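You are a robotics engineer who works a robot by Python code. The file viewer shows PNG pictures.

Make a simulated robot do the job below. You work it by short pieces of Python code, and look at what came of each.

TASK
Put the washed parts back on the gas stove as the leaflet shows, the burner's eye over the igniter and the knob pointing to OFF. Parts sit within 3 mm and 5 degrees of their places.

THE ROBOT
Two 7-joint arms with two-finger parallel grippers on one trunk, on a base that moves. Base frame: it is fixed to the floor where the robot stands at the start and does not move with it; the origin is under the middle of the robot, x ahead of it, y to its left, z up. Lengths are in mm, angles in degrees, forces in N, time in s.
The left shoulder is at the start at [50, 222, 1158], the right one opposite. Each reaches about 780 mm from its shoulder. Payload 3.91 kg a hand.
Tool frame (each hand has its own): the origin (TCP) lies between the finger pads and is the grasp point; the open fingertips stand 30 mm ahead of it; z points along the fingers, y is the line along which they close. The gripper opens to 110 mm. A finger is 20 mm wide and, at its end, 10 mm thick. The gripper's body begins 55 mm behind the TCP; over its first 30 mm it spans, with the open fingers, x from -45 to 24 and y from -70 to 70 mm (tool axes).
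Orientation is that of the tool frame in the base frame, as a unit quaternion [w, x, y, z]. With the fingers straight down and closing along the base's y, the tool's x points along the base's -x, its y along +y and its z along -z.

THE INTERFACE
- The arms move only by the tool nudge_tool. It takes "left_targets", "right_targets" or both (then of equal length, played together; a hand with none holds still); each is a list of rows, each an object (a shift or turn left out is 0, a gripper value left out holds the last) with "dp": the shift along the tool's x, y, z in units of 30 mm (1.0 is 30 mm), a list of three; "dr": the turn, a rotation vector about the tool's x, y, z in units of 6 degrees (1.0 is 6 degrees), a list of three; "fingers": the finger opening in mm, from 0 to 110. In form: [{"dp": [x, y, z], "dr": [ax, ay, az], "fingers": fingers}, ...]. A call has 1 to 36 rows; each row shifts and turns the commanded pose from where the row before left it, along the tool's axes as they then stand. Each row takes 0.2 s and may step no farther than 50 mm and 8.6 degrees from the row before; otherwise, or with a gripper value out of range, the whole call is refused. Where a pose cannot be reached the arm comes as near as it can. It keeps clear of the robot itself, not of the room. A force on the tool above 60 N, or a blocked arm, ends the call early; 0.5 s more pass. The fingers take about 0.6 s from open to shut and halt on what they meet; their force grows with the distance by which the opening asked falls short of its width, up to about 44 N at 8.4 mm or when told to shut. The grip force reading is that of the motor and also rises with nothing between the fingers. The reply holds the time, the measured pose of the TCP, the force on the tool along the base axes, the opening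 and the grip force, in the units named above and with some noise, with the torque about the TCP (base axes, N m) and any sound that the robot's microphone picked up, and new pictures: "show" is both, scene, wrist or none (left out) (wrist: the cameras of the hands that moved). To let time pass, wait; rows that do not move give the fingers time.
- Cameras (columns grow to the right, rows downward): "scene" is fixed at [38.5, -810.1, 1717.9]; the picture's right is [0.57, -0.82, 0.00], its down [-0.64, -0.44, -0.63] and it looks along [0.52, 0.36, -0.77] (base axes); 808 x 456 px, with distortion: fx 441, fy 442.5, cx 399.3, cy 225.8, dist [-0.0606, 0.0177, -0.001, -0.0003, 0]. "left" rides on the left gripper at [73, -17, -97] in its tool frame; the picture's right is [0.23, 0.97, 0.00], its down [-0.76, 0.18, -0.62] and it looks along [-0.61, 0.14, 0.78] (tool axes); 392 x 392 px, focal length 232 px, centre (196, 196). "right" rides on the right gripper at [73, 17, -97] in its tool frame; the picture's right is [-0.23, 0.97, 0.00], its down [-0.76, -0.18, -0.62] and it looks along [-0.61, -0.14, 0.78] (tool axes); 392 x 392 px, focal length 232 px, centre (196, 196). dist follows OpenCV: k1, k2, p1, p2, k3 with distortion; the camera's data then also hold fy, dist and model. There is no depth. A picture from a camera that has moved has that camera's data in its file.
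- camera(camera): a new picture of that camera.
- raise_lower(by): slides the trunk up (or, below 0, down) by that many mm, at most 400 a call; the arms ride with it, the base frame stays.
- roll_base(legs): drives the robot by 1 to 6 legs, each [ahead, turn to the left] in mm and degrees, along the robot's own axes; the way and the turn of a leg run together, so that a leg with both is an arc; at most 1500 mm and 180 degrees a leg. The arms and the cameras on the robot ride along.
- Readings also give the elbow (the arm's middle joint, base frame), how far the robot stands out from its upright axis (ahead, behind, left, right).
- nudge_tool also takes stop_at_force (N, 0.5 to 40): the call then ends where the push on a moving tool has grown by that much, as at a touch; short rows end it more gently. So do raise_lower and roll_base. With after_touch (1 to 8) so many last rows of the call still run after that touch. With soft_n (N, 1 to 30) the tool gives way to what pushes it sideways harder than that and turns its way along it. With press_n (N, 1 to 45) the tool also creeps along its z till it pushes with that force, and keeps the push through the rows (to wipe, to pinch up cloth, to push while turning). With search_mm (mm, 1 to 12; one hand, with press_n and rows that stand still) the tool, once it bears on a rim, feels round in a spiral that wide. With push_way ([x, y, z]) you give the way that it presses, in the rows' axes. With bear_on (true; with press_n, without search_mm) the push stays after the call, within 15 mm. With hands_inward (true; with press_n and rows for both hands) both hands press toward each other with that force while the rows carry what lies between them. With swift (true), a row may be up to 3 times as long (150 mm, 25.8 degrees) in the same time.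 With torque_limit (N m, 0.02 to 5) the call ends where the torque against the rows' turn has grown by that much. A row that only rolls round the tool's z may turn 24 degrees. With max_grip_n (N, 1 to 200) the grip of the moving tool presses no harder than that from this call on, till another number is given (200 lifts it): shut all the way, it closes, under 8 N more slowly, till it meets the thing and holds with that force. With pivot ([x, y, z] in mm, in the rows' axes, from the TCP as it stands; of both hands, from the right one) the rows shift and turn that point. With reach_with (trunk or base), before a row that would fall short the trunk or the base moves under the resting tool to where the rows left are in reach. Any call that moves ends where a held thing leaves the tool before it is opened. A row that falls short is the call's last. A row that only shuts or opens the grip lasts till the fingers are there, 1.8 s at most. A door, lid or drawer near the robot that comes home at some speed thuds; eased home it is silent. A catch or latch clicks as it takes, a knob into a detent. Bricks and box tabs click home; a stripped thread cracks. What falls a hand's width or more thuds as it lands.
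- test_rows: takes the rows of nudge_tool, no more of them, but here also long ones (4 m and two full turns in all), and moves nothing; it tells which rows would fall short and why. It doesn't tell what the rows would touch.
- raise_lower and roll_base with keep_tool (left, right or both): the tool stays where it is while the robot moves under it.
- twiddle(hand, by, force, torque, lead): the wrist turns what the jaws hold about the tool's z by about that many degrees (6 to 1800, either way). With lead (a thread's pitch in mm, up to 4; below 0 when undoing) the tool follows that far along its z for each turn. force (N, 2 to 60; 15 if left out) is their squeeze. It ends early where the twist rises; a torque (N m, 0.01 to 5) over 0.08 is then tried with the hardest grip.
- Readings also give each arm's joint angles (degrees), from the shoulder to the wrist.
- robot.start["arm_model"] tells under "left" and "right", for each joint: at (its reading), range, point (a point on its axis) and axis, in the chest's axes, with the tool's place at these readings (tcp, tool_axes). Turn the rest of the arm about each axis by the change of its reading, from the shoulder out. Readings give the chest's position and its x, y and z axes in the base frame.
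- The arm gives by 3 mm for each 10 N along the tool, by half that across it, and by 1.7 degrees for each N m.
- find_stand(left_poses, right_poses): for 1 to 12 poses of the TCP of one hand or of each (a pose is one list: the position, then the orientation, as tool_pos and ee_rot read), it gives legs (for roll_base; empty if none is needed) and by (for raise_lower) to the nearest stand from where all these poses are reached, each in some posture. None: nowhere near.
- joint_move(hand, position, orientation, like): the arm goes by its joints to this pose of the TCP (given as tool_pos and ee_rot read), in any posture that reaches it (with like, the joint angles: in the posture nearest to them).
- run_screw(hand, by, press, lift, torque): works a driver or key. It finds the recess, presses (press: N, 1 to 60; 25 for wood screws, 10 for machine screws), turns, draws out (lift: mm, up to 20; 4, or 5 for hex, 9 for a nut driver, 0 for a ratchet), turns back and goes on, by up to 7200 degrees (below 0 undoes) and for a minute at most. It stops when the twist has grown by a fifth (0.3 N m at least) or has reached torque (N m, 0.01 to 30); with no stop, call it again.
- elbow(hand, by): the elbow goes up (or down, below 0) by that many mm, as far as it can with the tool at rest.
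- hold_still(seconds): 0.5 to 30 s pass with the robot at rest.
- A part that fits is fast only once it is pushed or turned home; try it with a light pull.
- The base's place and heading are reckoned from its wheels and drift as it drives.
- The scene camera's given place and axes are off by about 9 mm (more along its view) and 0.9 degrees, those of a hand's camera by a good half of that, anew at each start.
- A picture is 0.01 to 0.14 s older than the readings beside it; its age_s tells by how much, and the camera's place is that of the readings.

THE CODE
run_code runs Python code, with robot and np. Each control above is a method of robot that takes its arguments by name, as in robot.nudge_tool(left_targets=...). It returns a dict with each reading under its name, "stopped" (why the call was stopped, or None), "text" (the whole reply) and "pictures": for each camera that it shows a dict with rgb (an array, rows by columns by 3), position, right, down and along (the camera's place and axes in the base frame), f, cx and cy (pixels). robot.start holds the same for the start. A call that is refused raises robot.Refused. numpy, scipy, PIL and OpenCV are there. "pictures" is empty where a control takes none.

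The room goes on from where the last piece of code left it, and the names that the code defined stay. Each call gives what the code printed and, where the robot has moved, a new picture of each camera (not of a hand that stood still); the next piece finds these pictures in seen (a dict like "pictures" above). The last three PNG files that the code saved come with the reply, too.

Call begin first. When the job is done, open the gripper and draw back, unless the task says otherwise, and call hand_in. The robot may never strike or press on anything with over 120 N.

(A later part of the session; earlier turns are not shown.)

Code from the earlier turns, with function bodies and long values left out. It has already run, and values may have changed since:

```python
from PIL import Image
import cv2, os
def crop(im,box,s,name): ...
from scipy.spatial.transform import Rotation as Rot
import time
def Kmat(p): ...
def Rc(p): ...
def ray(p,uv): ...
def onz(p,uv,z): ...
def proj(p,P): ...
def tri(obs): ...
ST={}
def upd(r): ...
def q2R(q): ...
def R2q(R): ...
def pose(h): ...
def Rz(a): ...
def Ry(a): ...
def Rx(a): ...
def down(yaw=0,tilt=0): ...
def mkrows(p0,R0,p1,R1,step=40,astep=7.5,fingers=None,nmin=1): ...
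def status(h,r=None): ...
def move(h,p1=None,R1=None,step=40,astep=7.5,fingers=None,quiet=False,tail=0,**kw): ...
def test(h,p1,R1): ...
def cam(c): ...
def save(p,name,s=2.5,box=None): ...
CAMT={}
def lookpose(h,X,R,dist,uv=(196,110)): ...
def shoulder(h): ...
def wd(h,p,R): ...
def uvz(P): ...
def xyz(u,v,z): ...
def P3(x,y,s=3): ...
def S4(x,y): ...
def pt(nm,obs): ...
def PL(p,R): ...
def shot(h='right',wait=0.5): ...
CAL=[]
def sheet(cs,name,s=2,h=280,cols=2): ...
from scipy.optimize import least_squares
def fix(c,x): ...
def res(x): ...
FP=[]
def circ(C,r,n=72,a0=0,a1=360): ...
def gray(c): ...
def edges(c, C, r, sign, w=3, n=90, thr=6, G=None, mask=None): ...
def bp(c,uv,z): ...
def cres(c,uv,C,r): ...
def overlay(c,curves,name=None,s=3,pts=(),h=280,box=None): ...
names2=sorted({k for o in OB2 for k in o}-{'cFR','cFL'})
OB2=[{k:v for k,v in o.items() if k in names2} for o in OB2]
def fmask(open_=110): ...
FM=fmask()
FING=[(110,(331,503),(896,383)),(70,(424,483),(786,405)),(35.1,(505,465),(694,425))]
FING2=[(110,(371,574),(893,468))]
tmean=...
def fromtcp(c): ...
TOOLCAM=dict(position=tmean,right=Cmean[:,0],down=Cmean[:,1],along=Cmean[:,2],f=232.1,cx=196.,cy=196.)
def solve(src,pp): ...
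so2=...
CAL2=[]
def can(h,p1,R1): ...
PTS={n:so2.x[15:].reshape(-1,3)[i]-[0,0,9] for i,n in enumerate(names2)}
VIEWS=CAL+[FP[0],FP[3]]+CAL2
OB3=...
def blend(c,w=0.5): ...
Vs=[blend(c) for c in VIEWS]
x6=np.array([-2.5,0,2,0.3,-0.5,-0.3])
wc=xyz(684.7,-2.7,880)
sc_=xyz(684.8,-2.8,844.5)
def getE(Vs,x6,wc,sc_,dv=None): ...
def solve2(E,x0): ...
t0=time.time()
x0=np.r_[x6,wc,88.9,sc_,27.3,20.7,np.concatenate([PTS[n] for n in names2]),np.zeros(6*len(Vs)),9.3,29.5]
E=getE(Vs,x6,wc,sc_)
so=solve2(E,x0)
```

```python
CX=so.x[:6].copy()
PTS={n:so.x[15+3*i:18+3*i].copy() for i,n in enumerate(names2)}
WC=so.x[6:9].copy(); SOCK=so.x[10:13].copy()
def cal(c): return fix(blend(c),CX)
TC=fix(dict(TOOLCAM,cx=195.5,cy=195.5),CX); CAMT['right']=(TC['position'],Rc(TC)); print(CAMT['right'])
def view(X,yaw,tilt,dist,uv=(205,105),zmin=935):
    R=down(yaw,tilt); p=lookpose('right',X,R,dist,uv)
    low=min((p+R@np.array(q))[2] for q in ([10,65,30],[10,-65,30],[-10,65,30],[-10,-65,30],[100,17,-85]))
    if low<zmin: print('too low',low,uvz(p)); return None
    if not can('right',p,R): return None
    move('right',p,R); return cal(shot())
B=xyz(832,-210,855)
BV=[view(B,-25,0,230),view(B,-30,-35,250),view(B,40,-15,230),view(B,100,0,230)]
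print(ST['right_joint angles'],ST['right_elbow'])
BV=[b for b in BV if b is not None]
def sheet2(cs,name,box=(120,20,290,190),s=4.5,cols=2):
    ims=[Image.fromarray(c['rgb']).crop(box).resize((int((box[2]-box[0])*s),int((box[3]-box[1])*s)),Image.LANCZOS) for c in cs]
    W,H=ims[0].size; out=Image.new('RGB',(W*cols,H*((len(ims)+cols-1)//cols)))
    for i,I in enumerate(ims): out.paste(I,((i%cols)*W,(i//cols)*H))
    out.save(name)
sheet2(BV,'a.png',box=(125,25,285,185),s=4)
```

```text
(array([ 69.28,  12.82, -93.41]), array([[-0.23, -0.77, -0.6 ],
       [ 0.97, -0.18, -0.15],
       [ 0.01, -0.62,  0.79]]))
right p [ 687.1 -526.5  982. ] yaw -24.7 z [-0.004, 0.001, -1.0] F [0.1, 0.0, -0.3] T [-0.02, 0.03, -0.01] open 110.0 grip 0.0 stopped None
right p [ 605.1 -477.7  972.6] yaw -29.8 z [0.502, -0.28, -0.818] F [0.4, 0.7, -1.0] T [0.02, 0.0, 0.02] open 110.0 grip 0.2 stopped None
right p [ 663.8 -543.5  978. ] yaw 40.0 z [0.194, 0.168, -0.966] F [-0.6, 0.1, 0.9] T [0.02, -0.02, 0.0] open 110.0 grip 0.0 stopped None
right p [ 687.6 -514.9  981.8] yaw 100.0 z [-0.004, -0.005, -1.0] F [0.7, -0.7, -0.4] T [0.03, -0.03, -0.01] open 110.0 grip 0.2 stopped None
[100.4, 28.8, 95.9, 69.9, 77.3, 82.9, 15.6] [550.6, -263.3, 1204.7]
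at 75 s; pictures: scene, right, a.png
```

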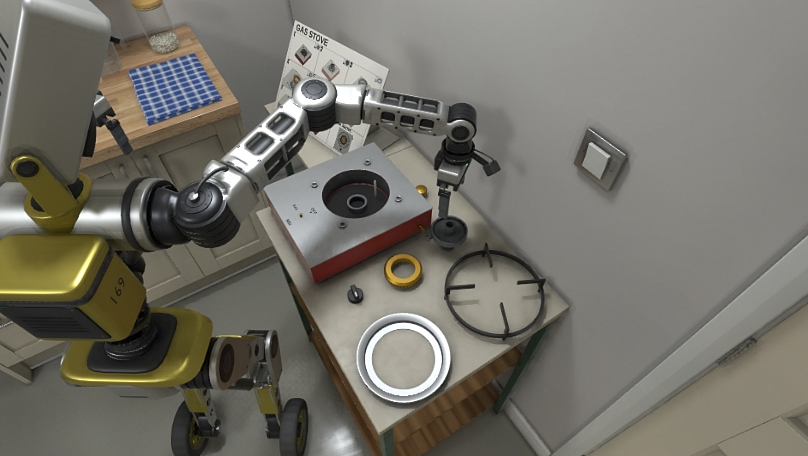

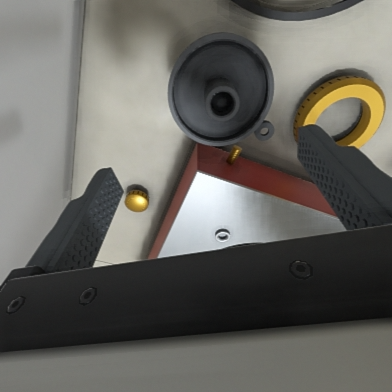

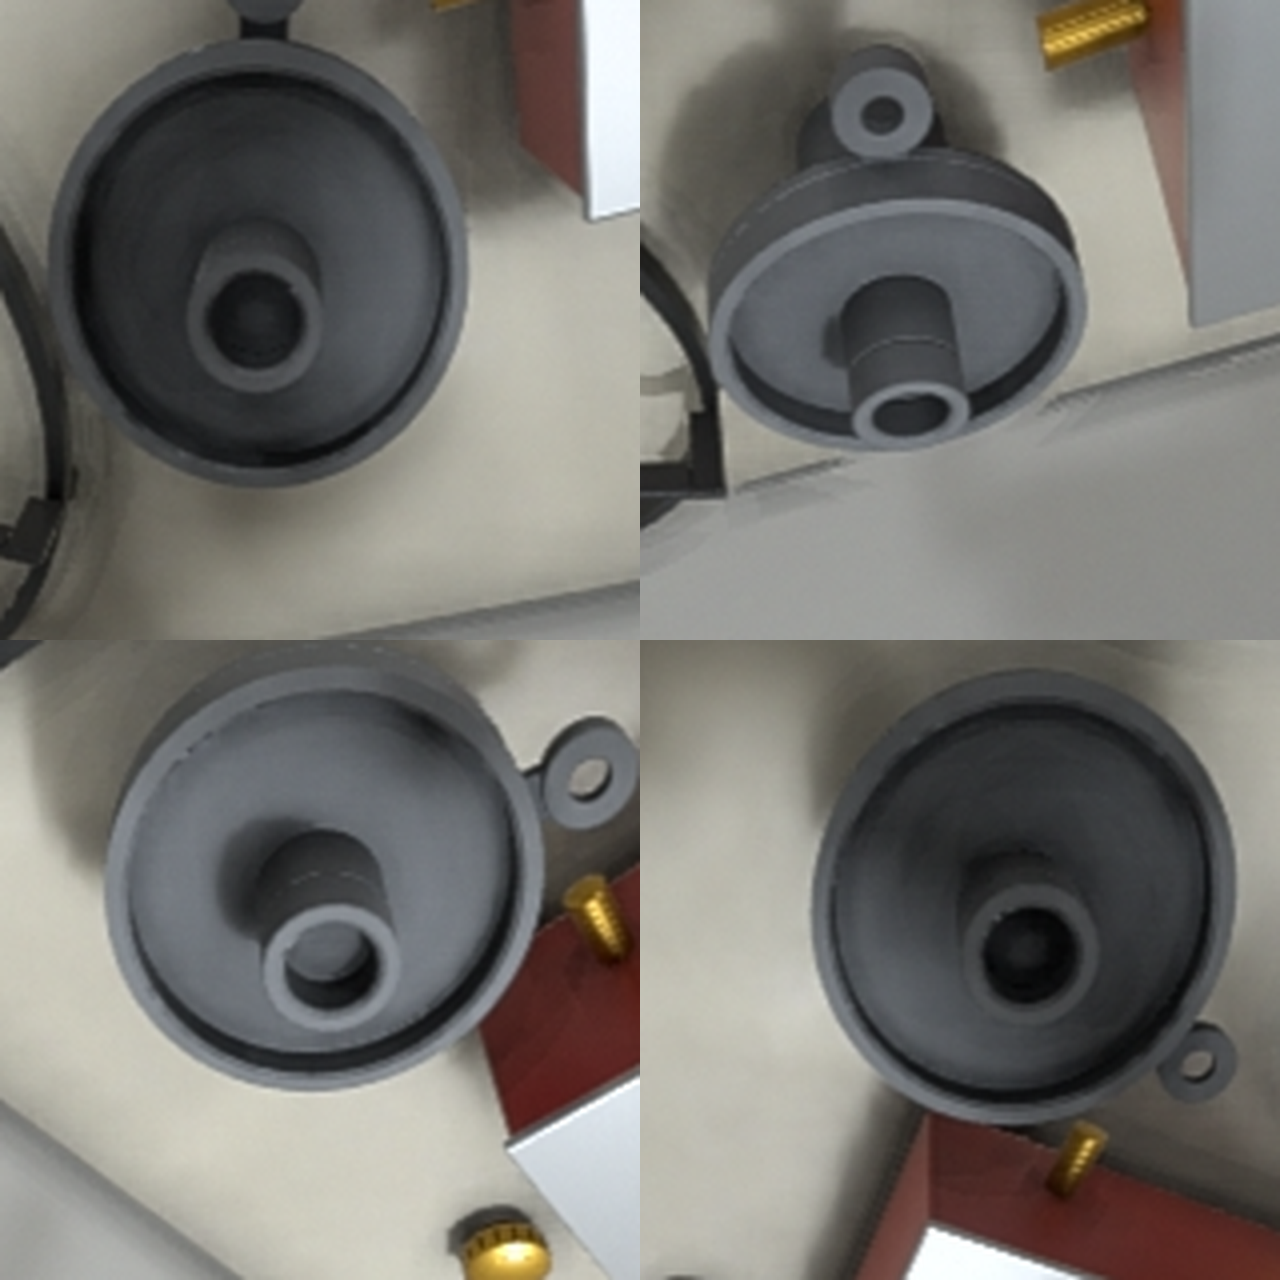

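```python
def Q(x,y,box=(125,25),s=4,W=640): return ((x%W+.5)/s-.5+box[0],(y%W+.5)/s-.5+box[1])
tube=pt('tube',[(BV[0],Q(255,322)),(BV[1],Q(911,413)),(BV[2],Q(332,968)),(BV[3],Q(1031,955))])
eye=pt('eye',[(BV[1],Q(882,114)),(BV[2],Q(590,774)),(BV[3],Q(1198,1063))])
def fitcirc(views,C,r,sign,w=2.5,thr=4,it=3,masks=None,fixz=False,fixr=False,n=90,G=None,quiet=False):
    x=np.r_[C,r].astype(float)
    for k in range(it):
        Es=[edges(c,x[:3],x[3],sign,w=w if k==0 else min(w,2.0),thr=thr,n=n,mask=(FM if masks is None else masks),G=None if G is None else G(c)) for c in views]
        def rs(y):
            rr=np.concatenate([cres(c,e,y[:3],y[3]) for c,e in zip(views,Es) if len(e)])
            return np.r_[rr,(y[2]-C[2])*(100 if fixz else 0),(y[3]-r)*(100 if fixr else 0)]
        o=least_squares(rs,x,loss='cauchy',f_scale=0.4);x=o.x
    if not quiet: print('circle',uvz(x[:3]),'r %.2f'%x[3],'n',[len(e) for e in Es],'med res %.2f'%np.median(np.abs(o.fun)))
    return x,Es
def ptscirc(obs,C,r):
    o=least_squares(lambda y:np.concatenate([cres(c,np.array(e,float),y[:3],y[3]) for c,e in obs]),np.r_[C,r]);print('manual',uvz(o.x[:3]),o.x[3],np.abs(o.fun).max());return o.x
rim=ptscirc([(BV[0],[Q(50,270),Q(467,270),Q(260,487),Q(260,38)]),(BV[1],[Q(712,350),Q(1086,300),Q(900,452),Q(900,199)]),(BV[2],[Q(107,890),Q(545,870),Q(320,1091),Q(330,665)]),(BV[3],[Q(812,915),Q(1236,880),Q(1020,1123),Q(1030,669)])],tube-[0,0,25],43)
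rim,_=fitcirc(BV,rim[:3],rim[3],0)
rimi,_=fitcirc(BV,rim[:3],rim[3]-4,+1)
to,_=fitcirc(BV,tube,12,-1); ti,_=fitcirc(BV,tube,8.5,+1)
eo,_=fitcirc(BV[1:],eye,10,0,w=2,n=40); ei,_=fitcirc(BV[1:],eye,4.5,0,w=1.5,n=30)
print(np.linalg.norm((eye-tube)[:2]),np.degrees(np.arctan2(*(eye-tube)[1::-1])))
ims=[overlay(c,[circ(x[:3],x[3],60) for x in (rim,rimi,to,ti)]+[circ(x[:3],x[3],16) for x in (eo,ei)]+[circ([tube[0],tube[1],792],20,40)],s=4,box=(125,10,285,170)) for c in BV]
Image.fromarray(np.vstack([np.hstack(ims[:2]),np.hstack(ims[2:])])).save('a.png')
```

```text
tube [ 669.55 -526.52  883.39] [ 822.05 -223.05  883.39] [0.5, 0.6, 0.9, 0.1]
eye [ 625.33 -489.84  855.71] [ 767.02 -206.57  855.71] [0.4, 0.7, 0.5]
manual [ 822.05 -222.96  864.9 ] 45.5107994836252 1.1502731244356763
circle [ 822.38 -222.75  864.58] r 45.72 n [82, 85, 85, 87] med res 0.35
circle [ 822.16 -222.99  863.35] r 41.27 n [87, 85, 88, 86] med res 0.38
circle [ 822.36 -222.9   884.67] r 13.61 n [81, 66, 90, 70] med res 0.34
circle [ 822.09 -222.96  883.99] r 9.67 n [88, 90, 89, 90] med res 0.26
circle [ 767.37 -206.44  855.78] r 9.89 n [38, 32, 35] med res 0.58
circle [ 767.35 -206.99  855.71] r 3.99 n [30, 16, 18] med res 0.13
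57.44613060445481 140.32639474931082
at 75 s; pictures: a.png
```

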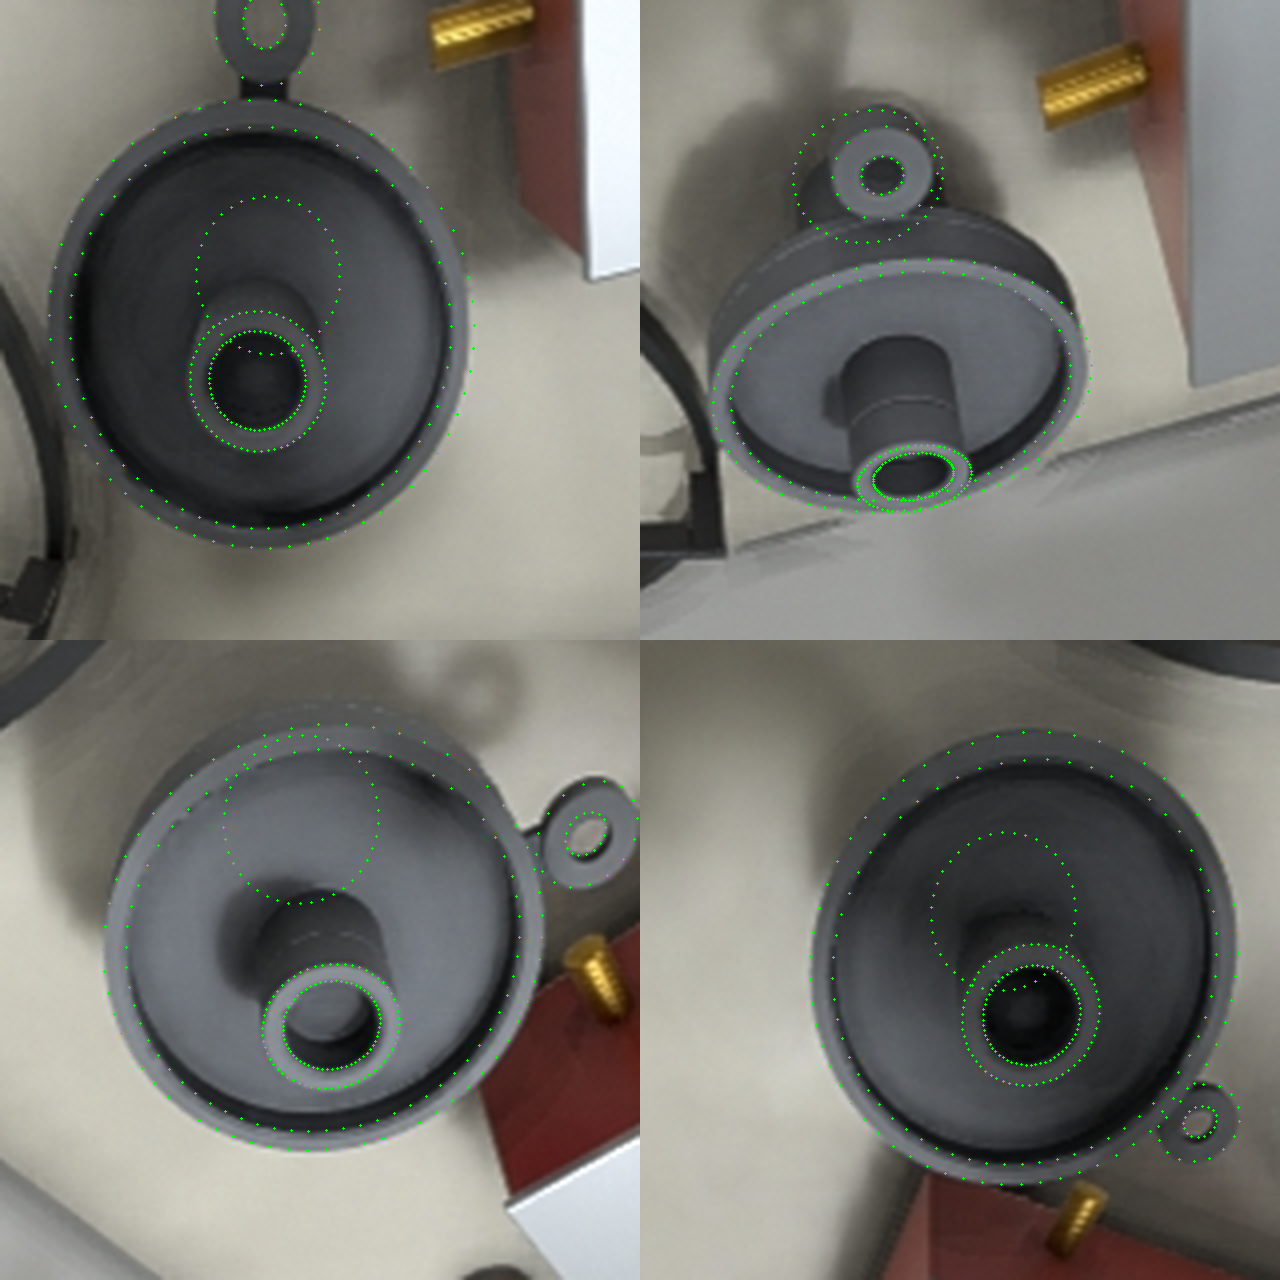

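```python
def toolof(c):
    # tool pose that belongs to a calibrated picture
    R=Rc(c)@Rc(TC).T; return c['position']-R@TC['position'],R
def yawof(R): return np.degrees(np.arctan2(-R[0,1],R[1,1]))
def rel(d=(0,0,0),rv=(0,0,0),h='right',step=40,astep=7.5,fingers=None,tail=0,quiet=False,**kw):
    p,R=pose(h); return move(h,p+np.array(d,float),Rot.from_rotvec(rv,degrees=True).as_matrix()@R,step=step,astep=astep,fingers=fingers,tail=tail,quiet=quiet,**kw)
def settle(p1,R1,n=2,tol=0.6):
    for i in range(n+1):
        c=cal(shot()); p,R=toolof(c); d=np.array(p1)-p; rv=Rot.from_matrix(R1@R.T).as_rotvec(degrees=True)
        if (np.linalg.norm(d)<tol and np.linalg.norm(rv)<0.3) or i==n: break
        rel(d,rv,quiet=True)
    print('left over',d,rv); return c
def grip(o,h='right',**kw):
    r=upd(robot.nudge_tool(**{h+'_targets':[{'fingers':o},{'dp':[0,0,0]},{'dp':[0,0,0]}]},**kw)); status(h); return r
def fmask(o):
    m=np.zeros((392,392),np.uint8)
    for s_ in(-1,1):
        P=[[x,s_*(o/2+y),z] for x in(-11,11) for y,z in((-1,31),(11,31),(-1,-55),(22,-55),(20,5))]
        cv2.fillConvexPoly(m,cv2.convexHull(np.round(proj(TC,P)).astype(np.int32)),1)
    cv2.fillPoly(m,[(np.array([(0,820),(1176,660),(1176,1176),(0,1176)])/3).astype(np.int32)],1)
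    return cv2.dilate(m,np.ones((5,5)))>0
BC=xyz(822.2,-222.95,884)
Rg=down(-39.7)
move('right',[BC[0],BC[1],985],down(30),fingers=52)
move('right',[BC[0],BC[1],935],Rg)
c=settle([BC[0],BC[1],935],Rg)
x,_=fitcirc([c],rim[:3],rim[3],0,masks=fmask(52),fixz=True);x2,_=fitcirc([c],ti[:3],ti[3],1,masks=fmask(52),fixz=True)
overlay(c,[circ(x[:3],x[3],60) for x in (rim,to,ti)]+[circ(x[:3],x[3],16) for x in (eo,ei)],'a.png');print(ST['right_joint angles'])
```

```text
right p [ 668.3 -526.8  984.7] yaw 29.8 z [0.0, 0.0, -1.0] F [0.3, 0.4, -0.1] T [0.01, 0.01, 0.0] open 51.9 grip 0.1 stopped None
right p [ 670.7 -528.4  933.3] yaw -39.6 z [0.005, -0.004, -1.0] F [-0.8, -0.2, -0.2] T [0.02, -0.03, 0.02] open 51.9 grip 0.1 stopped None
left over [-0.03  0.09  0.34] [-0.08 -0.02  0.23]
circle [ 821.27 -222.28  864.58] r 45.39 n [12] med res 0.34
circle [ 825.84 -216.55  883.99] r 3.67 n [34] med res 0.35
[91.5, 30.0, 98.0, 72.5, 86.1, 82.2, 150.6]
at 82 s; pictures: scene, right, a.png
```

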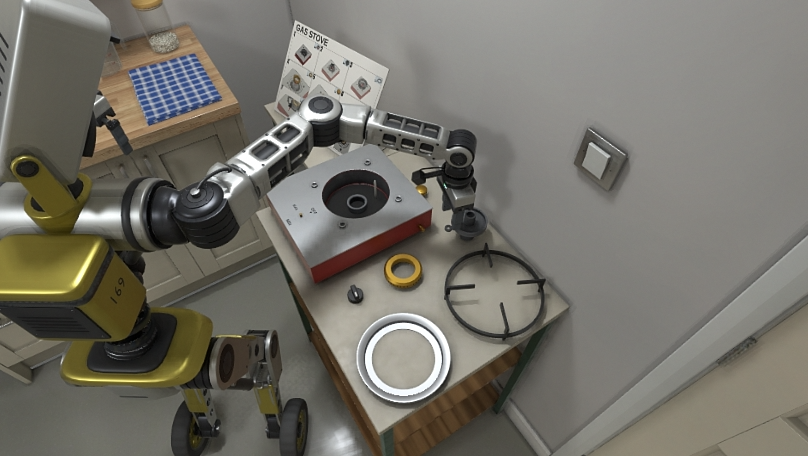

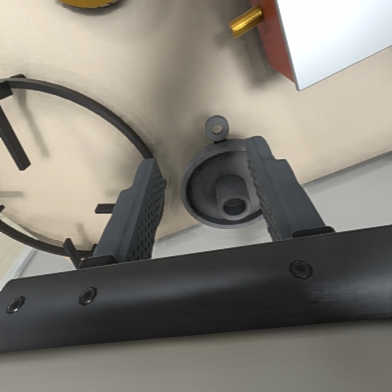

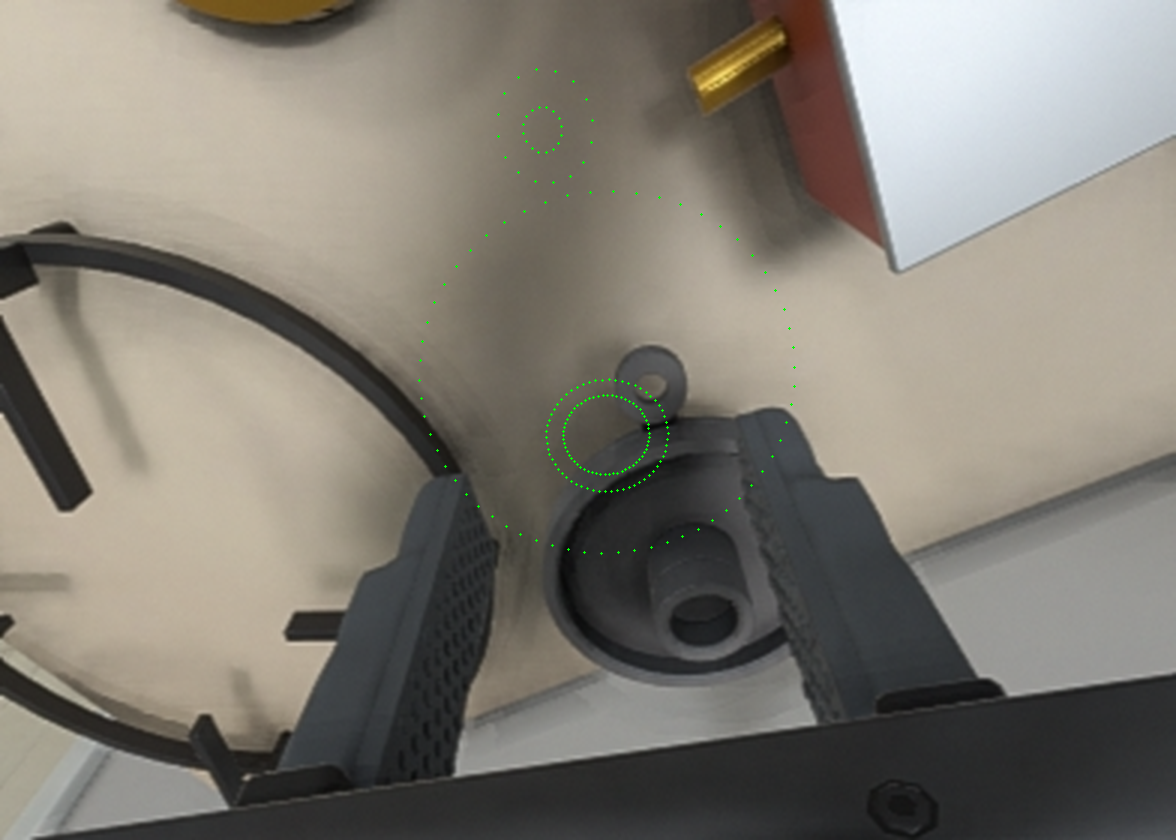

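```python
t=bp(c,np.array([P3(703,621)]),884)[0][0]; e=bp(c,np.array([P3(651,387)]),855.7)[0][0]
print(uvz(t),uvz(e),np.linalg.norm((e-t)[:2]),np.degrees(np.arctan2(*(e-t)[1::-1])))
r=upd(robot.hold_still(seconds=2)); print(r['text'])
c2=cal(shot()); print(np.abs(c2['rgb'].astype(float)-c['rgb']).mean())
move('right',[BC[0],BC[1],975],Rg,fingers=110)
c3=cal(shot()); S2=cam('scene')
save(c3,'a.png',3,(0,0,392,280)); save(S2,'b.png',4,(280,130,580,420))
print(wd('right',[t[0],t[1],892],Rg),wd('right',[t[0],t[1],990],Rg))
```

```text
[ 883.36 -226.76  884.  ] [ 828.17 -212.58  855.7 ] 56.981679545704296 142.58937376777095
time_s: 84.1
left_tool_pos: [304.0, 177.4, 1101.9]
left_ee_rot: [-0.001, -0.114, 0.993, 0.0]
left_ft_force: [0.2, -0.6, -1.3]
left_mean force: [0.14, -0.03, -0.18]
left_ft_torque: [0.01, -0.01, 0.03]
left_opening: 110.0
left_grip_force: 0.0
left_joint angles: [110.1, 40.2, -84.3, 120.2, -67.1, 98.0, -117.5]
left_elbow: [103.7, 381.0, 1244.0]
right_tool_pos: [670.3, -526.4, 934.2]
right_ee_rot: [0.0, 0.341, 0.94, 0.001]
right_ft_force: [-0.3, -1.0, 1.0]
right_mean force: [0.03, -0.01, -0.03]
right_ft_torque: [-0.01, -0.01, 0.02]
right_opening: 51.9
right_grip_force: 0.1
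right_joint angles: [91.5, 30.0, 98.0, 72.5, 86.1, 82.2, 150.6]
right_elbow: [552.3, -265.7, 1161.9]
trunk travel left (down, up): [-401.0, 81.0]
robot x, y, heading: [89.9, -108.3, 32.8]
stands out: [379.0, 293.0, 460.0, 719.0]
chest position: [90.2, -102.3, 1160.1]
chest axes: [[0.8399, 0.5427, 0.0], [-0.5427, 0.8399, 0.0], [0.0, 0.0, 1.0]]
2.5394627238650562
right p [ 669.2 -526.8  976.2] yaw -39.9 z [0.003, 0.001, -1.0] F [0.7, 0.3, -0.3] T [0.03, 0.01, 0.0] open 110.0 grip 0.1 stopped None
560.3273019283779 555.2144498176677
at 86 s; pictures: scene, right, a.png, b.png
```

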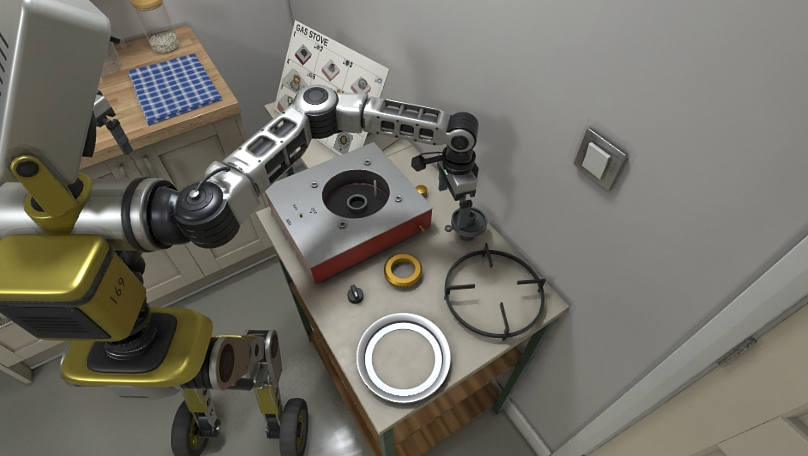

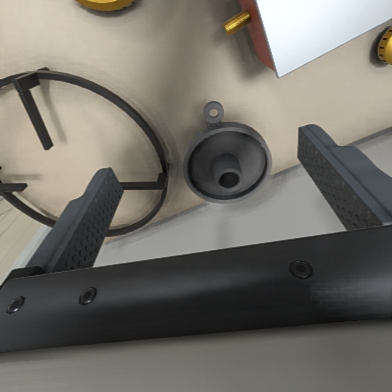

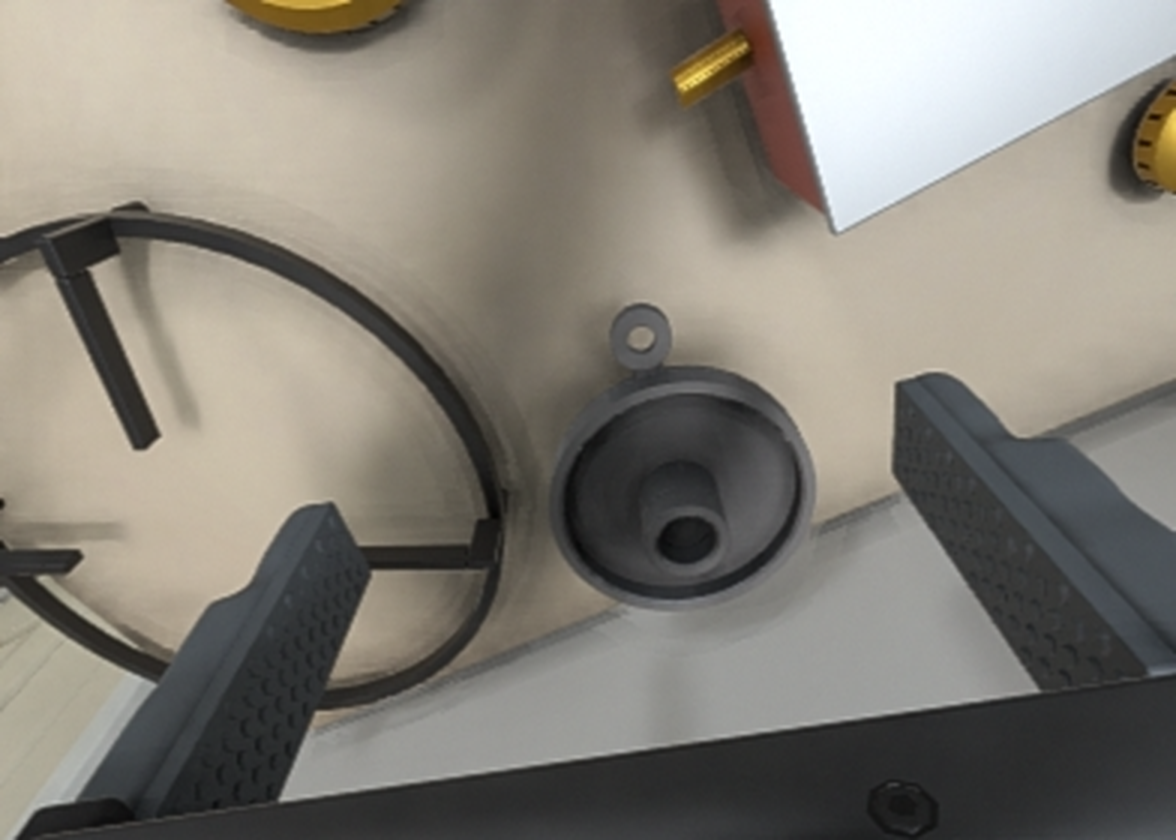

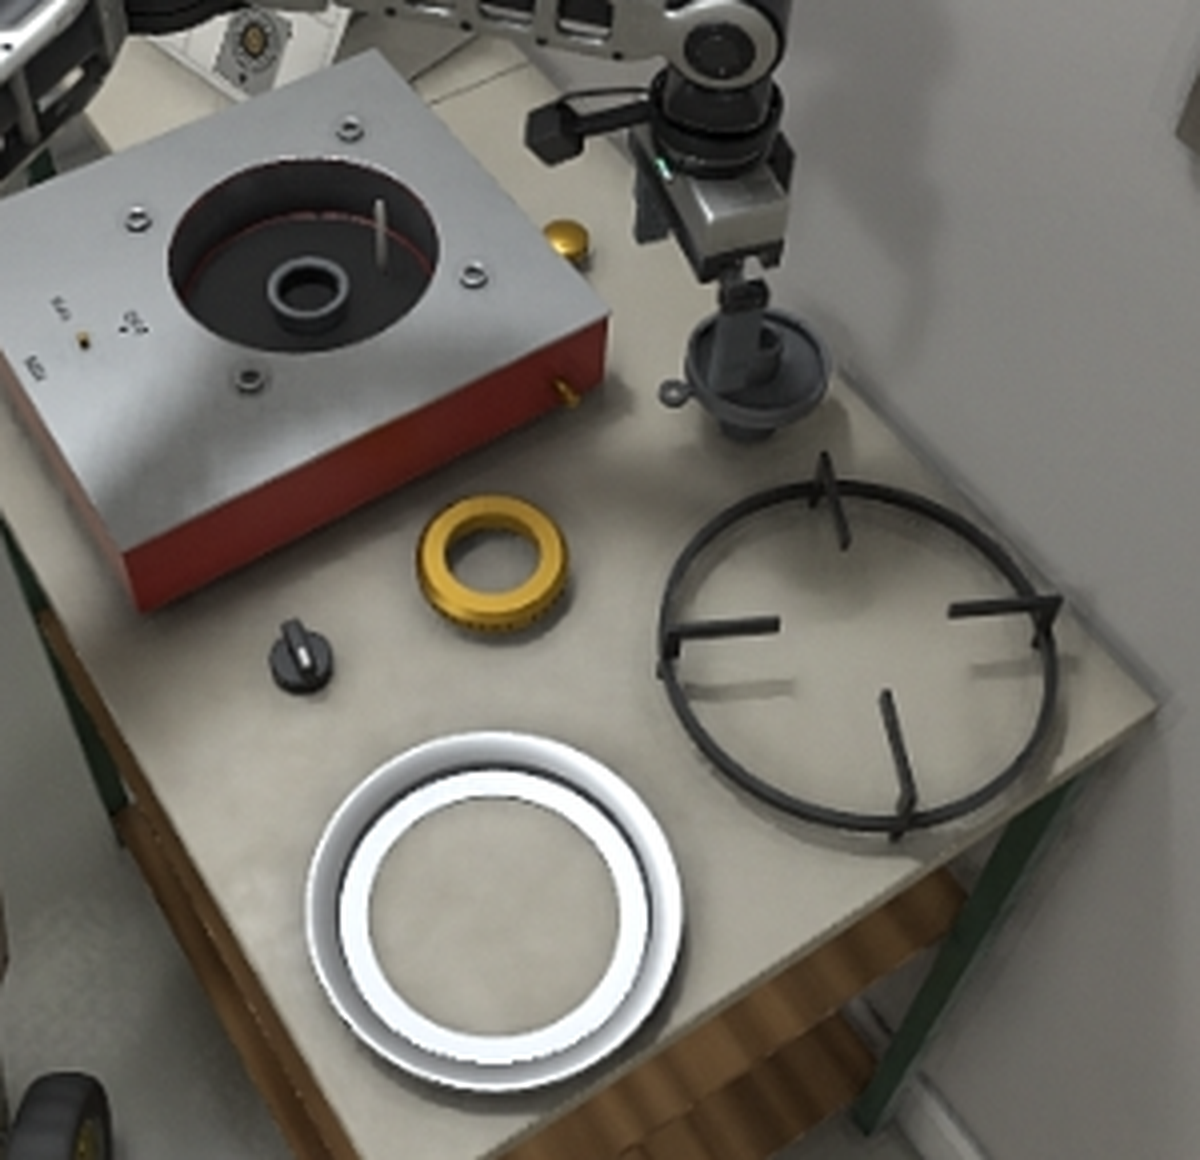

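```python
for z in (790,795,800,805,810):
    print(z,[uvz(p)[:2] for p in bp(c3,np.array([P3(340,725),P3(890,500),P3(1120,405)]),z)[0]],[uvz(p)[:2] for p in bp(BV[3],np.array([(84,10),(72,190)]),z)[0]], [uvz(p)[:2] for p in bp(cal(CAL2[2]),np.array([P3(80,524),P3(640,607)]),z)[0]],[uvz(p)[:2] for p in bp(cal(CAL2[4]),np.array([P3(400,660),P3(930,672)]),z)[0]])
save(BV[3],'a.png',3,(0,0,392,280))
x,_=fitcirc([c,c3],[t[0],t[1],864.5],45.6,0,masks=fmask(52),fixz=True);x2,_=fitcirc([c,c3],t,9.6,1,masks=fmask(52))
print(tri([(c,P3(651,387)),(c3,P3(641,338))]))
```

```text
790 [array([ 965.98, -486.17]), array([ 974.18, -154.71]), array([976.12, -58.13])] [array([ 963.75, -235.77]), array([969.27,  -4.29])] [array([ 979.37, -230.36]), array([987.88, 144.85])] [array([ 972.81, -166.44]), array([986.53, 259.3 ])]
795 [array([ 962.28, -480.9 ]), array([ 970.34, -155.36]), array([972.25, -60.5 ])] [array([ 961.94, -236.37]), array([967.37,  -8.94])] [array([ 971.82, -227.59]), array([980.18, 140.81])] [array([ 967.92, -164.52]), array([981.47, 255.88])]
800 [array([ 958.58, -475.62]), array([ 966.49, -156.01]), array([968.37, -62.87])] [array([ 960.13, -236.96]), array([965.46, -13.58])] [array([ 964.28, -224.83]), array([972.48, 136.76])] [array([ 963.03, -162.6 ]), array([976.41, 252.46])]
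805 [array([ 954.89, -470.35]), array([ 962.65, -156.65]), array([964.49, -65.25])] [array([ 958.33, -237.55]), array([963.55, -18.23])] [array([ 956.74, -222.06]), array([964.78, 132.71])] [array([ 958.14, -160.68]), array([971.35, 249.04])]
810 [array([ 951.19, -465.08]), array([ 958.81, -157.3 ]), array([960.61, -67.62])] [array([ 956.52, -238.14]), array([961.65, -22.88])] [array([ 949.19, -219.3 ]), array([957.09, 128.67])] [array([ 953.25, -158.76]), array([966.28, 245.62])]
circle [ 884.61 -227.66  864.5 ] r 45.55 n [48, 55] med res 0.26
circle [ 888.53 -228.31  878.02] r 9.87 n [90, 90] med res 0.21
(array([ 681.84, -522.04,  846.69]), [0.5, 0.4])
at 86 s; pictures: a.png
```

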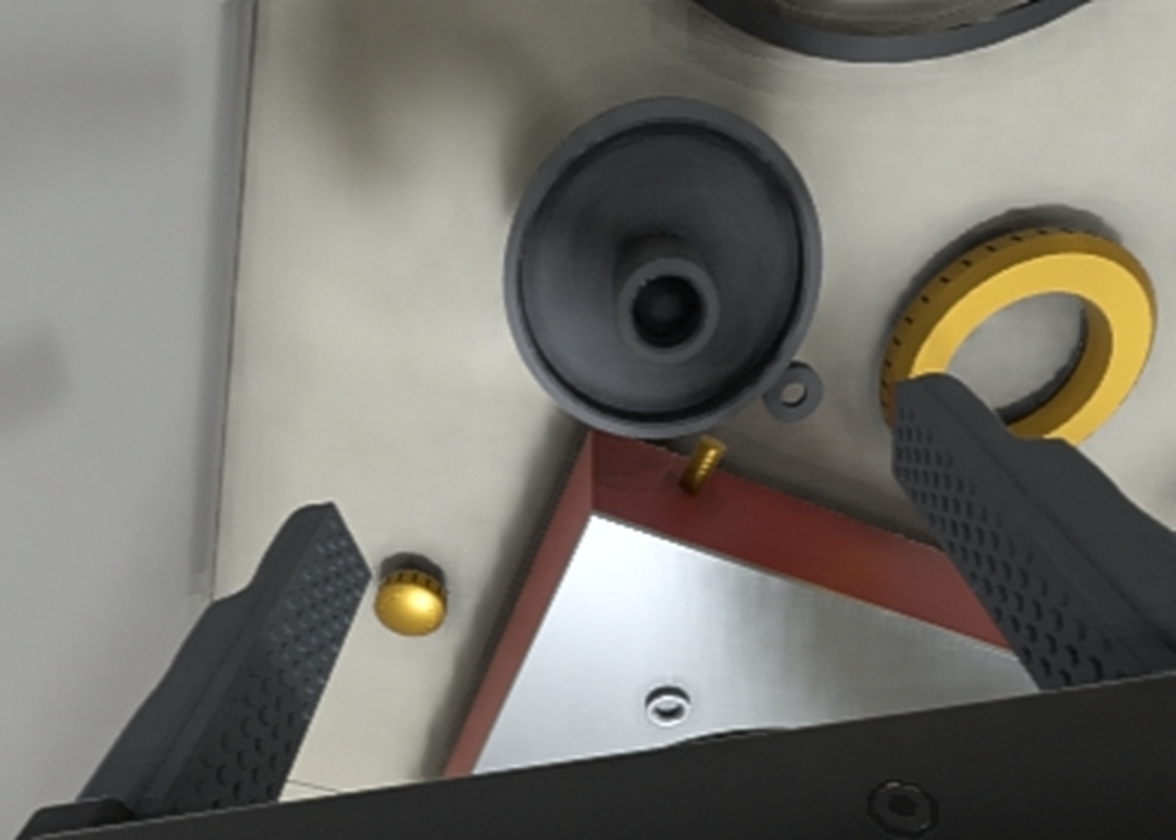

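```python
BC=xyz(884,-227.2,884); Rg=down(-37.4)
can('right',[BC[0],BC[1],892],Rg)
move('right',[BC[0],BC[1],975],Rg,fingers=56,stop_at_force=8)
move('right',[BC[0],BC[1],935],Rg,stop_at_force=8)
c=settle([BC[0],BC[1],935],Rg)
m=fmask(56)
x,_=fitcirc([c],[BC[0],BC[1],864.5],45.6,0,masks=m,fixz=True,fixr=True);x2,_=fitcirc([c],BC,9.6,1,masks=m,fixz=True)
e0=BC+57.4*np.array([np.cos(np.radians(142.6)),np.sin(np.radians(142.6)),0]);e0[2]=855.7
x3,_=fitcirc([c],e0,9.9,1,masks=m,fixz=True,n=40)
print(np.degrees(np.arctan2(*(x3-x)[1::-1])),np.linalg.norm((x3-x)[:2]))
overlay(c,[circ(y[:3],y[3],40) for y in (x,x2,x3)],'a.png');print(ST['right_joint angles'])
```

```text
right p [ 725.1 -555.8  976.6] yaw -37.4 z [-0.001, -0.002, -1.0] F [0.2, 0.8, 0.1] T [0.05, 0.01, 0.01] open 55.9 grip 0.0 stopped None
right p [ 726.2 -553.9  933.6] yaw -37.6 z [-0.003, -0.003, -1.0] F [1.0, 0.2, 0.0] T [-0.01, -0.05, 0.03] open 55.9 grip 0.1 stopped None
left over [ 1.65  0.23 -1.61] [-0.41  0.24  0.03]
circle [ 884.54 -227.99  864.5 ] r 45.60 n [58] med res 0.23
circle [ 884.03 -227.85  884.  ] r 9.81 n [90] med res 0.11
circle [ 828.57 -214.02  855.7 ] r 9.55 n [34] med res 0.12
142.99097990152225 57.684037137451284
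[89.4, 42.6, 98.5, 45.4, 85.0, 84.0, 162.5]
at 94 s; pictures: scene, right, a.png
```

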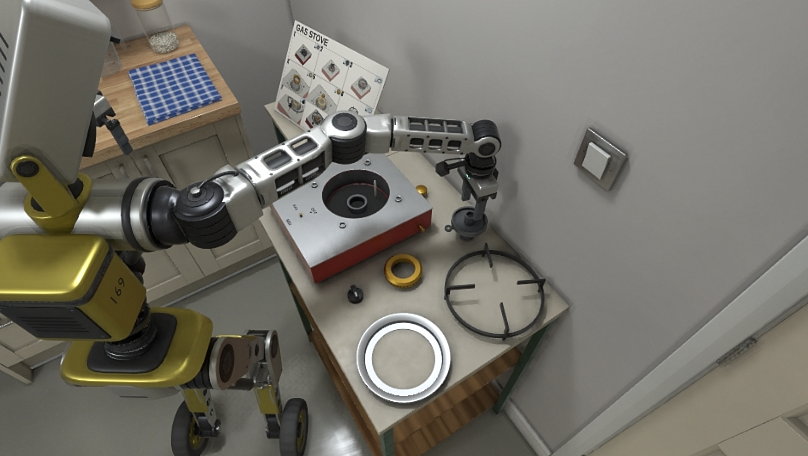

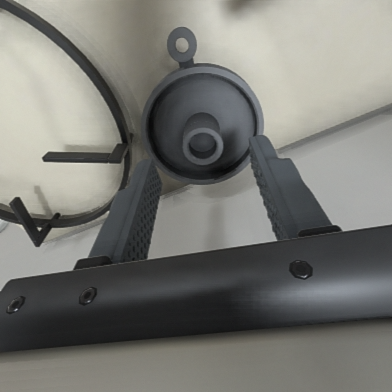

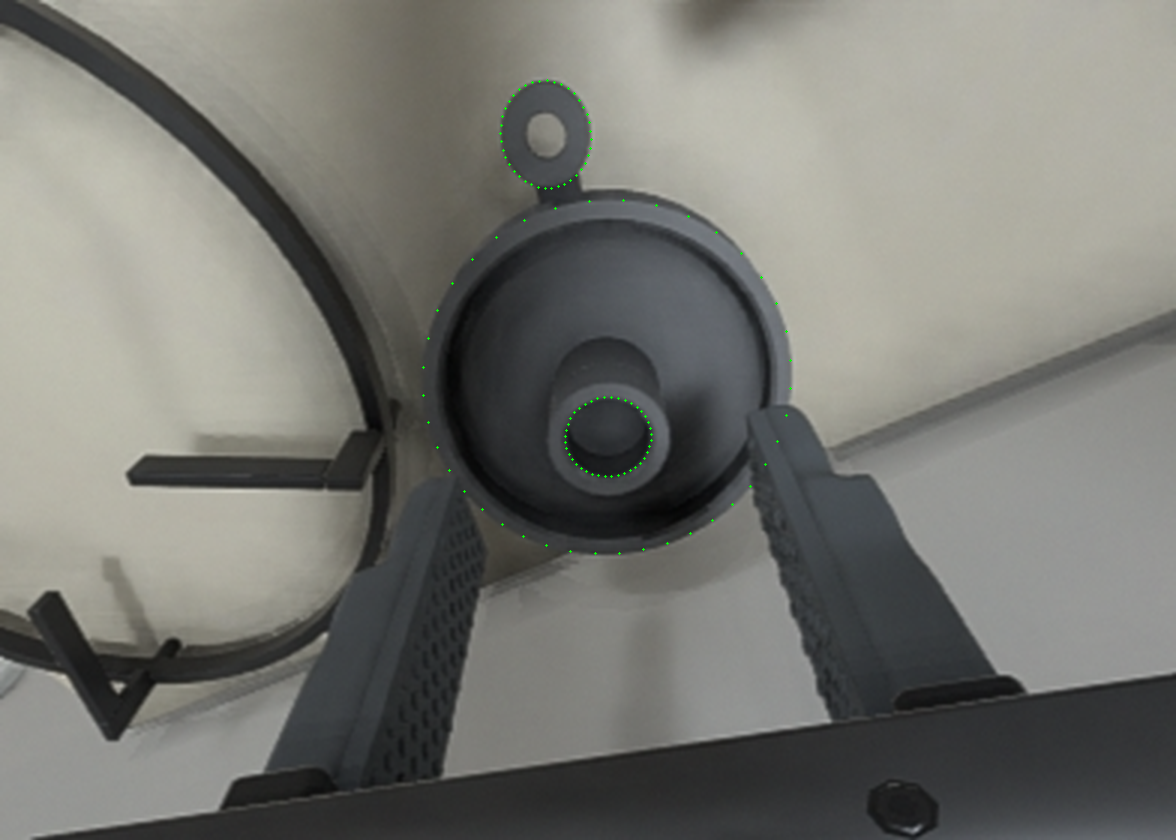

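```python
BC=np.r_[(x[:2]+x2[:2])/2,884]
def probe(tag):
    raw=shot(); c=cal(raw)
    y,_=fitcirc([c],BC,9.7,1,masks=m,fixz=True,fixr=True,quiet=True,w=4)
    p,R=toolof(c); 
    print(tag,'vision',(p-y[:3])[:2],'reading',(raw['tp']-BC),'cam',raw['position']-raw['tR']@tmean-BC,'chest',ST['chest position'])
probe('start')
def raw(dp,n=1,**kw):
    p,R=pose('right'); return upd(robot.nudge_tool(right_targets=[{'dp':[float(v) for v in R.T@np.array(dp,float)/30/n]}]*n,**kw))
for d in ([0,0,0],[0,0,0],[1,0,0],[1,0,0],[-1,0,0],[-1,0,0],[0,1,0],[0,-1,0],[0,0,5],[0,0,-5],[0,0,0]):
    raw(d);probe(str(d))
```

```text
start vision [-1.41  0.42] reading [-1.13 -0.08 52.4 ] cam [-2.02  1.11 52.86] chest [90.2, -102.3, 1160.1]
[0, 0, 0] vision [-1.42  0.35] reading [-1.23 -0.08 52.3 ] cam [-2.02  1.11 52.86] chest [90.2, -102.3, 1160.1]
[0, 0, 0] vision [-1.4   0.36] reading [-1.23 -0.18 52.3 ] cam [-2.02  1.11 52.86] chest [90.2, -102.3, 1160.1]
[1, 0, 0] vision [ 0.06 -0.49] reading [ 0.77  0.52 52.2 ] cam [ 0.18  0.11 51.36] chest [90.2, -102.3, 1160.1]
[1, 0, 0] vision [ 1.59 -0.68] reading [ 1.77  0.02 50.8 ] cam [ 1.98  0.71 52.76] chest [90.3, -102.4, 1160.1]
[-1, 0, 0] vision [ 0.26 -0.5 ] reading [ 0.87  0.62 52.2 ] cam [-0.53  0.94 50.59] chest [90.2, -102.3, 1160.1]
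[-1, 0, 0] vision [-1.33  0.27] reading [-0.23  1.52 52.8 ] cam [-2.03  0.44 51.69] chest [90.2, -102.3, 1160.1]
[0, 1, 0] vision [-0.47  0.55] reading [ 0.67  0.82 51.8 ] cam [ 0.27  1.04 51.69] chest [90.2, -102.3, 1160.1]
[0, -1, 0] vision [-1.02 -0.1 ] reading [-0.83 -0.68 52.  ] cam [-2.28  1.12 50.94] chest [90.2, -102.3, 1160.1]
[0, 0, 5] vision [-0.94  0.13] reading [-1.23  0.12 57.1 ] cam [-1.38  1.02 56.24] chest [90.2, -102.3, 1160.1]
[0, 0, -5] vision [-1.29  0.13] reading [-0.23  0.52 51.7 ] cam [-0.78  1.12 52.24] chest [90.2, -102.3, 1160.1]
[0, 0, 0] vision [-1.24  0.26] reading [-1.63  0.42 51.8 ] cam [-0.68  1.22 52.34] chest [90.2, -102.3, 1160.1]
at 105 s; pictures: scene
```

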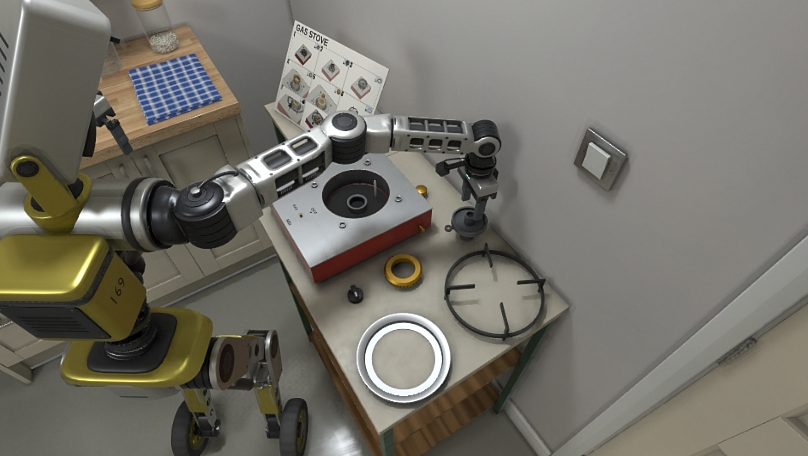

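```python
EST={}
def rawpose(h): return np.array(ST[h+'_tool_pos'],float),q2R(ST[h+'_ee_rot'])
def pose(h): return (EST[h][0].copy(),EST[h][1].copy()) if h in EST else rawpose(h)
def kal(h,pp,Rp,q):
    p,R=rawpose(h); v=(EST[h][2] if h in EST else 1)+q; k=v/(v+0.36)
    if np.linalg.norm(p-pp)>3.5: k=1;
    EST[h]=(pp+k*(p-pp),Rot.from_rotvec(k*Rot.from_matrix(R@Rp.T).as_rotvec()).as_matrix()@Rp,max(v*(1-k),0.36 if k==1 else 0))
def move(h,p1=None,R1=None,step=40,astep=7.5,fingers=None,quiet=False,tail=0,**kw):
    p0,R0=pose(h)
    p1=p0 if p1 is None else np.array(p1,float); R1=R0 if R1 is None else R1
    rows=mkrows(p0,R0,p1,R1,step,astep,fingers)+[{'dp':[0,0,0]} for _ in range(tail)]
    while rows:
        r=upd(robot.nudge_tool(**{h+'_targets':rows[:36]},**kw)); rows=rows[36:]
        if r['stopped']: break
    L=np.linalg.norm(p1-p0)+3*np.degrees(np.linalg.norm(Rot.from_matrix(R0.T@R1).as_rotvec()))
    if r['stopped'] or any(k in kw for k in('press_n','soft_n')): EST.pop(h,None)
    else: kal(h,p1,R1,(0.005*L)**2+0.005)
    for ln in r['text'].split('\n'):
        if any(w in ln.lower() for w in('sound','heard','short','click','thud')): print('  >>',ln)
    if not quiet: status(h)
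    return r
def shot(h='right',wait=0.5):
    if wait: upd(robot.hold_still(seconds=wait))
    c=robot.camera(camera=h)['pictures'][h]
    c['tp'],c['tR']=rawpose(h); return c
def ashot(n=4,amp=1.0):
    # averaged pose: hop up by amp and back, n readings in all; picture at the original place
    h='right';Ps=[];Rs=[]
    for i in range(n):
        up=(i%2==0)
        upd(robot.nudge_tool(right_targets=[{'dp':[0,0,(-amp if up else amp)/30]}]))
        c=shot(wait=0.5 if i==n-1 else 0); p,R=toolof(cal(c))
        Ps.append(p+(R[:,2]*amp if up else 0));Rs.append(R)
    p=np.mean(Ps,0);R=Rot.from_matrix(Rs).mean().as_matrix()
    EST[h]=(p,R,0.36/(2*n))
    d=cal(c); d['position']=p+R@TC['position']; d['right'],d['down'],d['along']=(R@Rc(TC)).T; d['tp'],d['tR']=p,R
    return d
def eshot():
    c=cal(shot()); p,R=pose('right'); c['position']=p+R@TC['position']; c['right'],c['down'],c['along']=(R@Rc(TC)).T; c['tp'],c['tR']=p,R
    return c
c=ashot(6)
x,_=fitcirc([c],[BC[0],BC[1],864.5],45.6,0,masks=m,fixz=True,fixr=True);x2,_=fitcirc([c],BC,9.7,1,masks=m,fixz=True)
x3,_=fitcirc([c],x3[:3],9.7,1,masks=m,fixz=True,n=40)
BC=np.r_[(x[:2]+x2[:2])/2,884]; ang=np.degrees(np.arctan2(*(x3[:2]-BC[:2])[::-1]));print(ang,c['tp']-BC)
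Rg=down(ang-180)
move('right',[BC[0],BC[1],925],Rg,fingers=46)
move('right',[BC[0],BC[1],893],Rg,step=10,stop_at_force=4)
c=eshot();overlay(c,[circ(y[:3],y[3],40) for y in (x,x2,x3)],'a.png')
```

```text
circle [ 884.28 -227.43  864.5 ] r 45.60 n [54] med res 0.29
circle [ 883.79 -227.11  884.  ] r 9.69 n [90] med res 0.09
circle [ 829.   -213.48  855.7 ] r 9.42 n [33] med res 0.13
142.92780463644405 [-0.11  0.53 51.82]
right p [ 724.92 -554.62  924.99] yaw -37.0 z [-0.0, 0.0, -1.0] F [-0.5, -0.2, -0.5] T [-0.01, 0.03, 0.01] open 46.0 grip 0.1 stopped None
right p [ 725.12 -554.73  892.94] yaw -37.0 z [-0.0, 0.0, -1.0] F [0.6, 0.1, 1.0] T [0.02, 0.02, 0.03] open 46.0 grip 0.0 stopped None
at 110 s; pictures: scene, right, a.png
```

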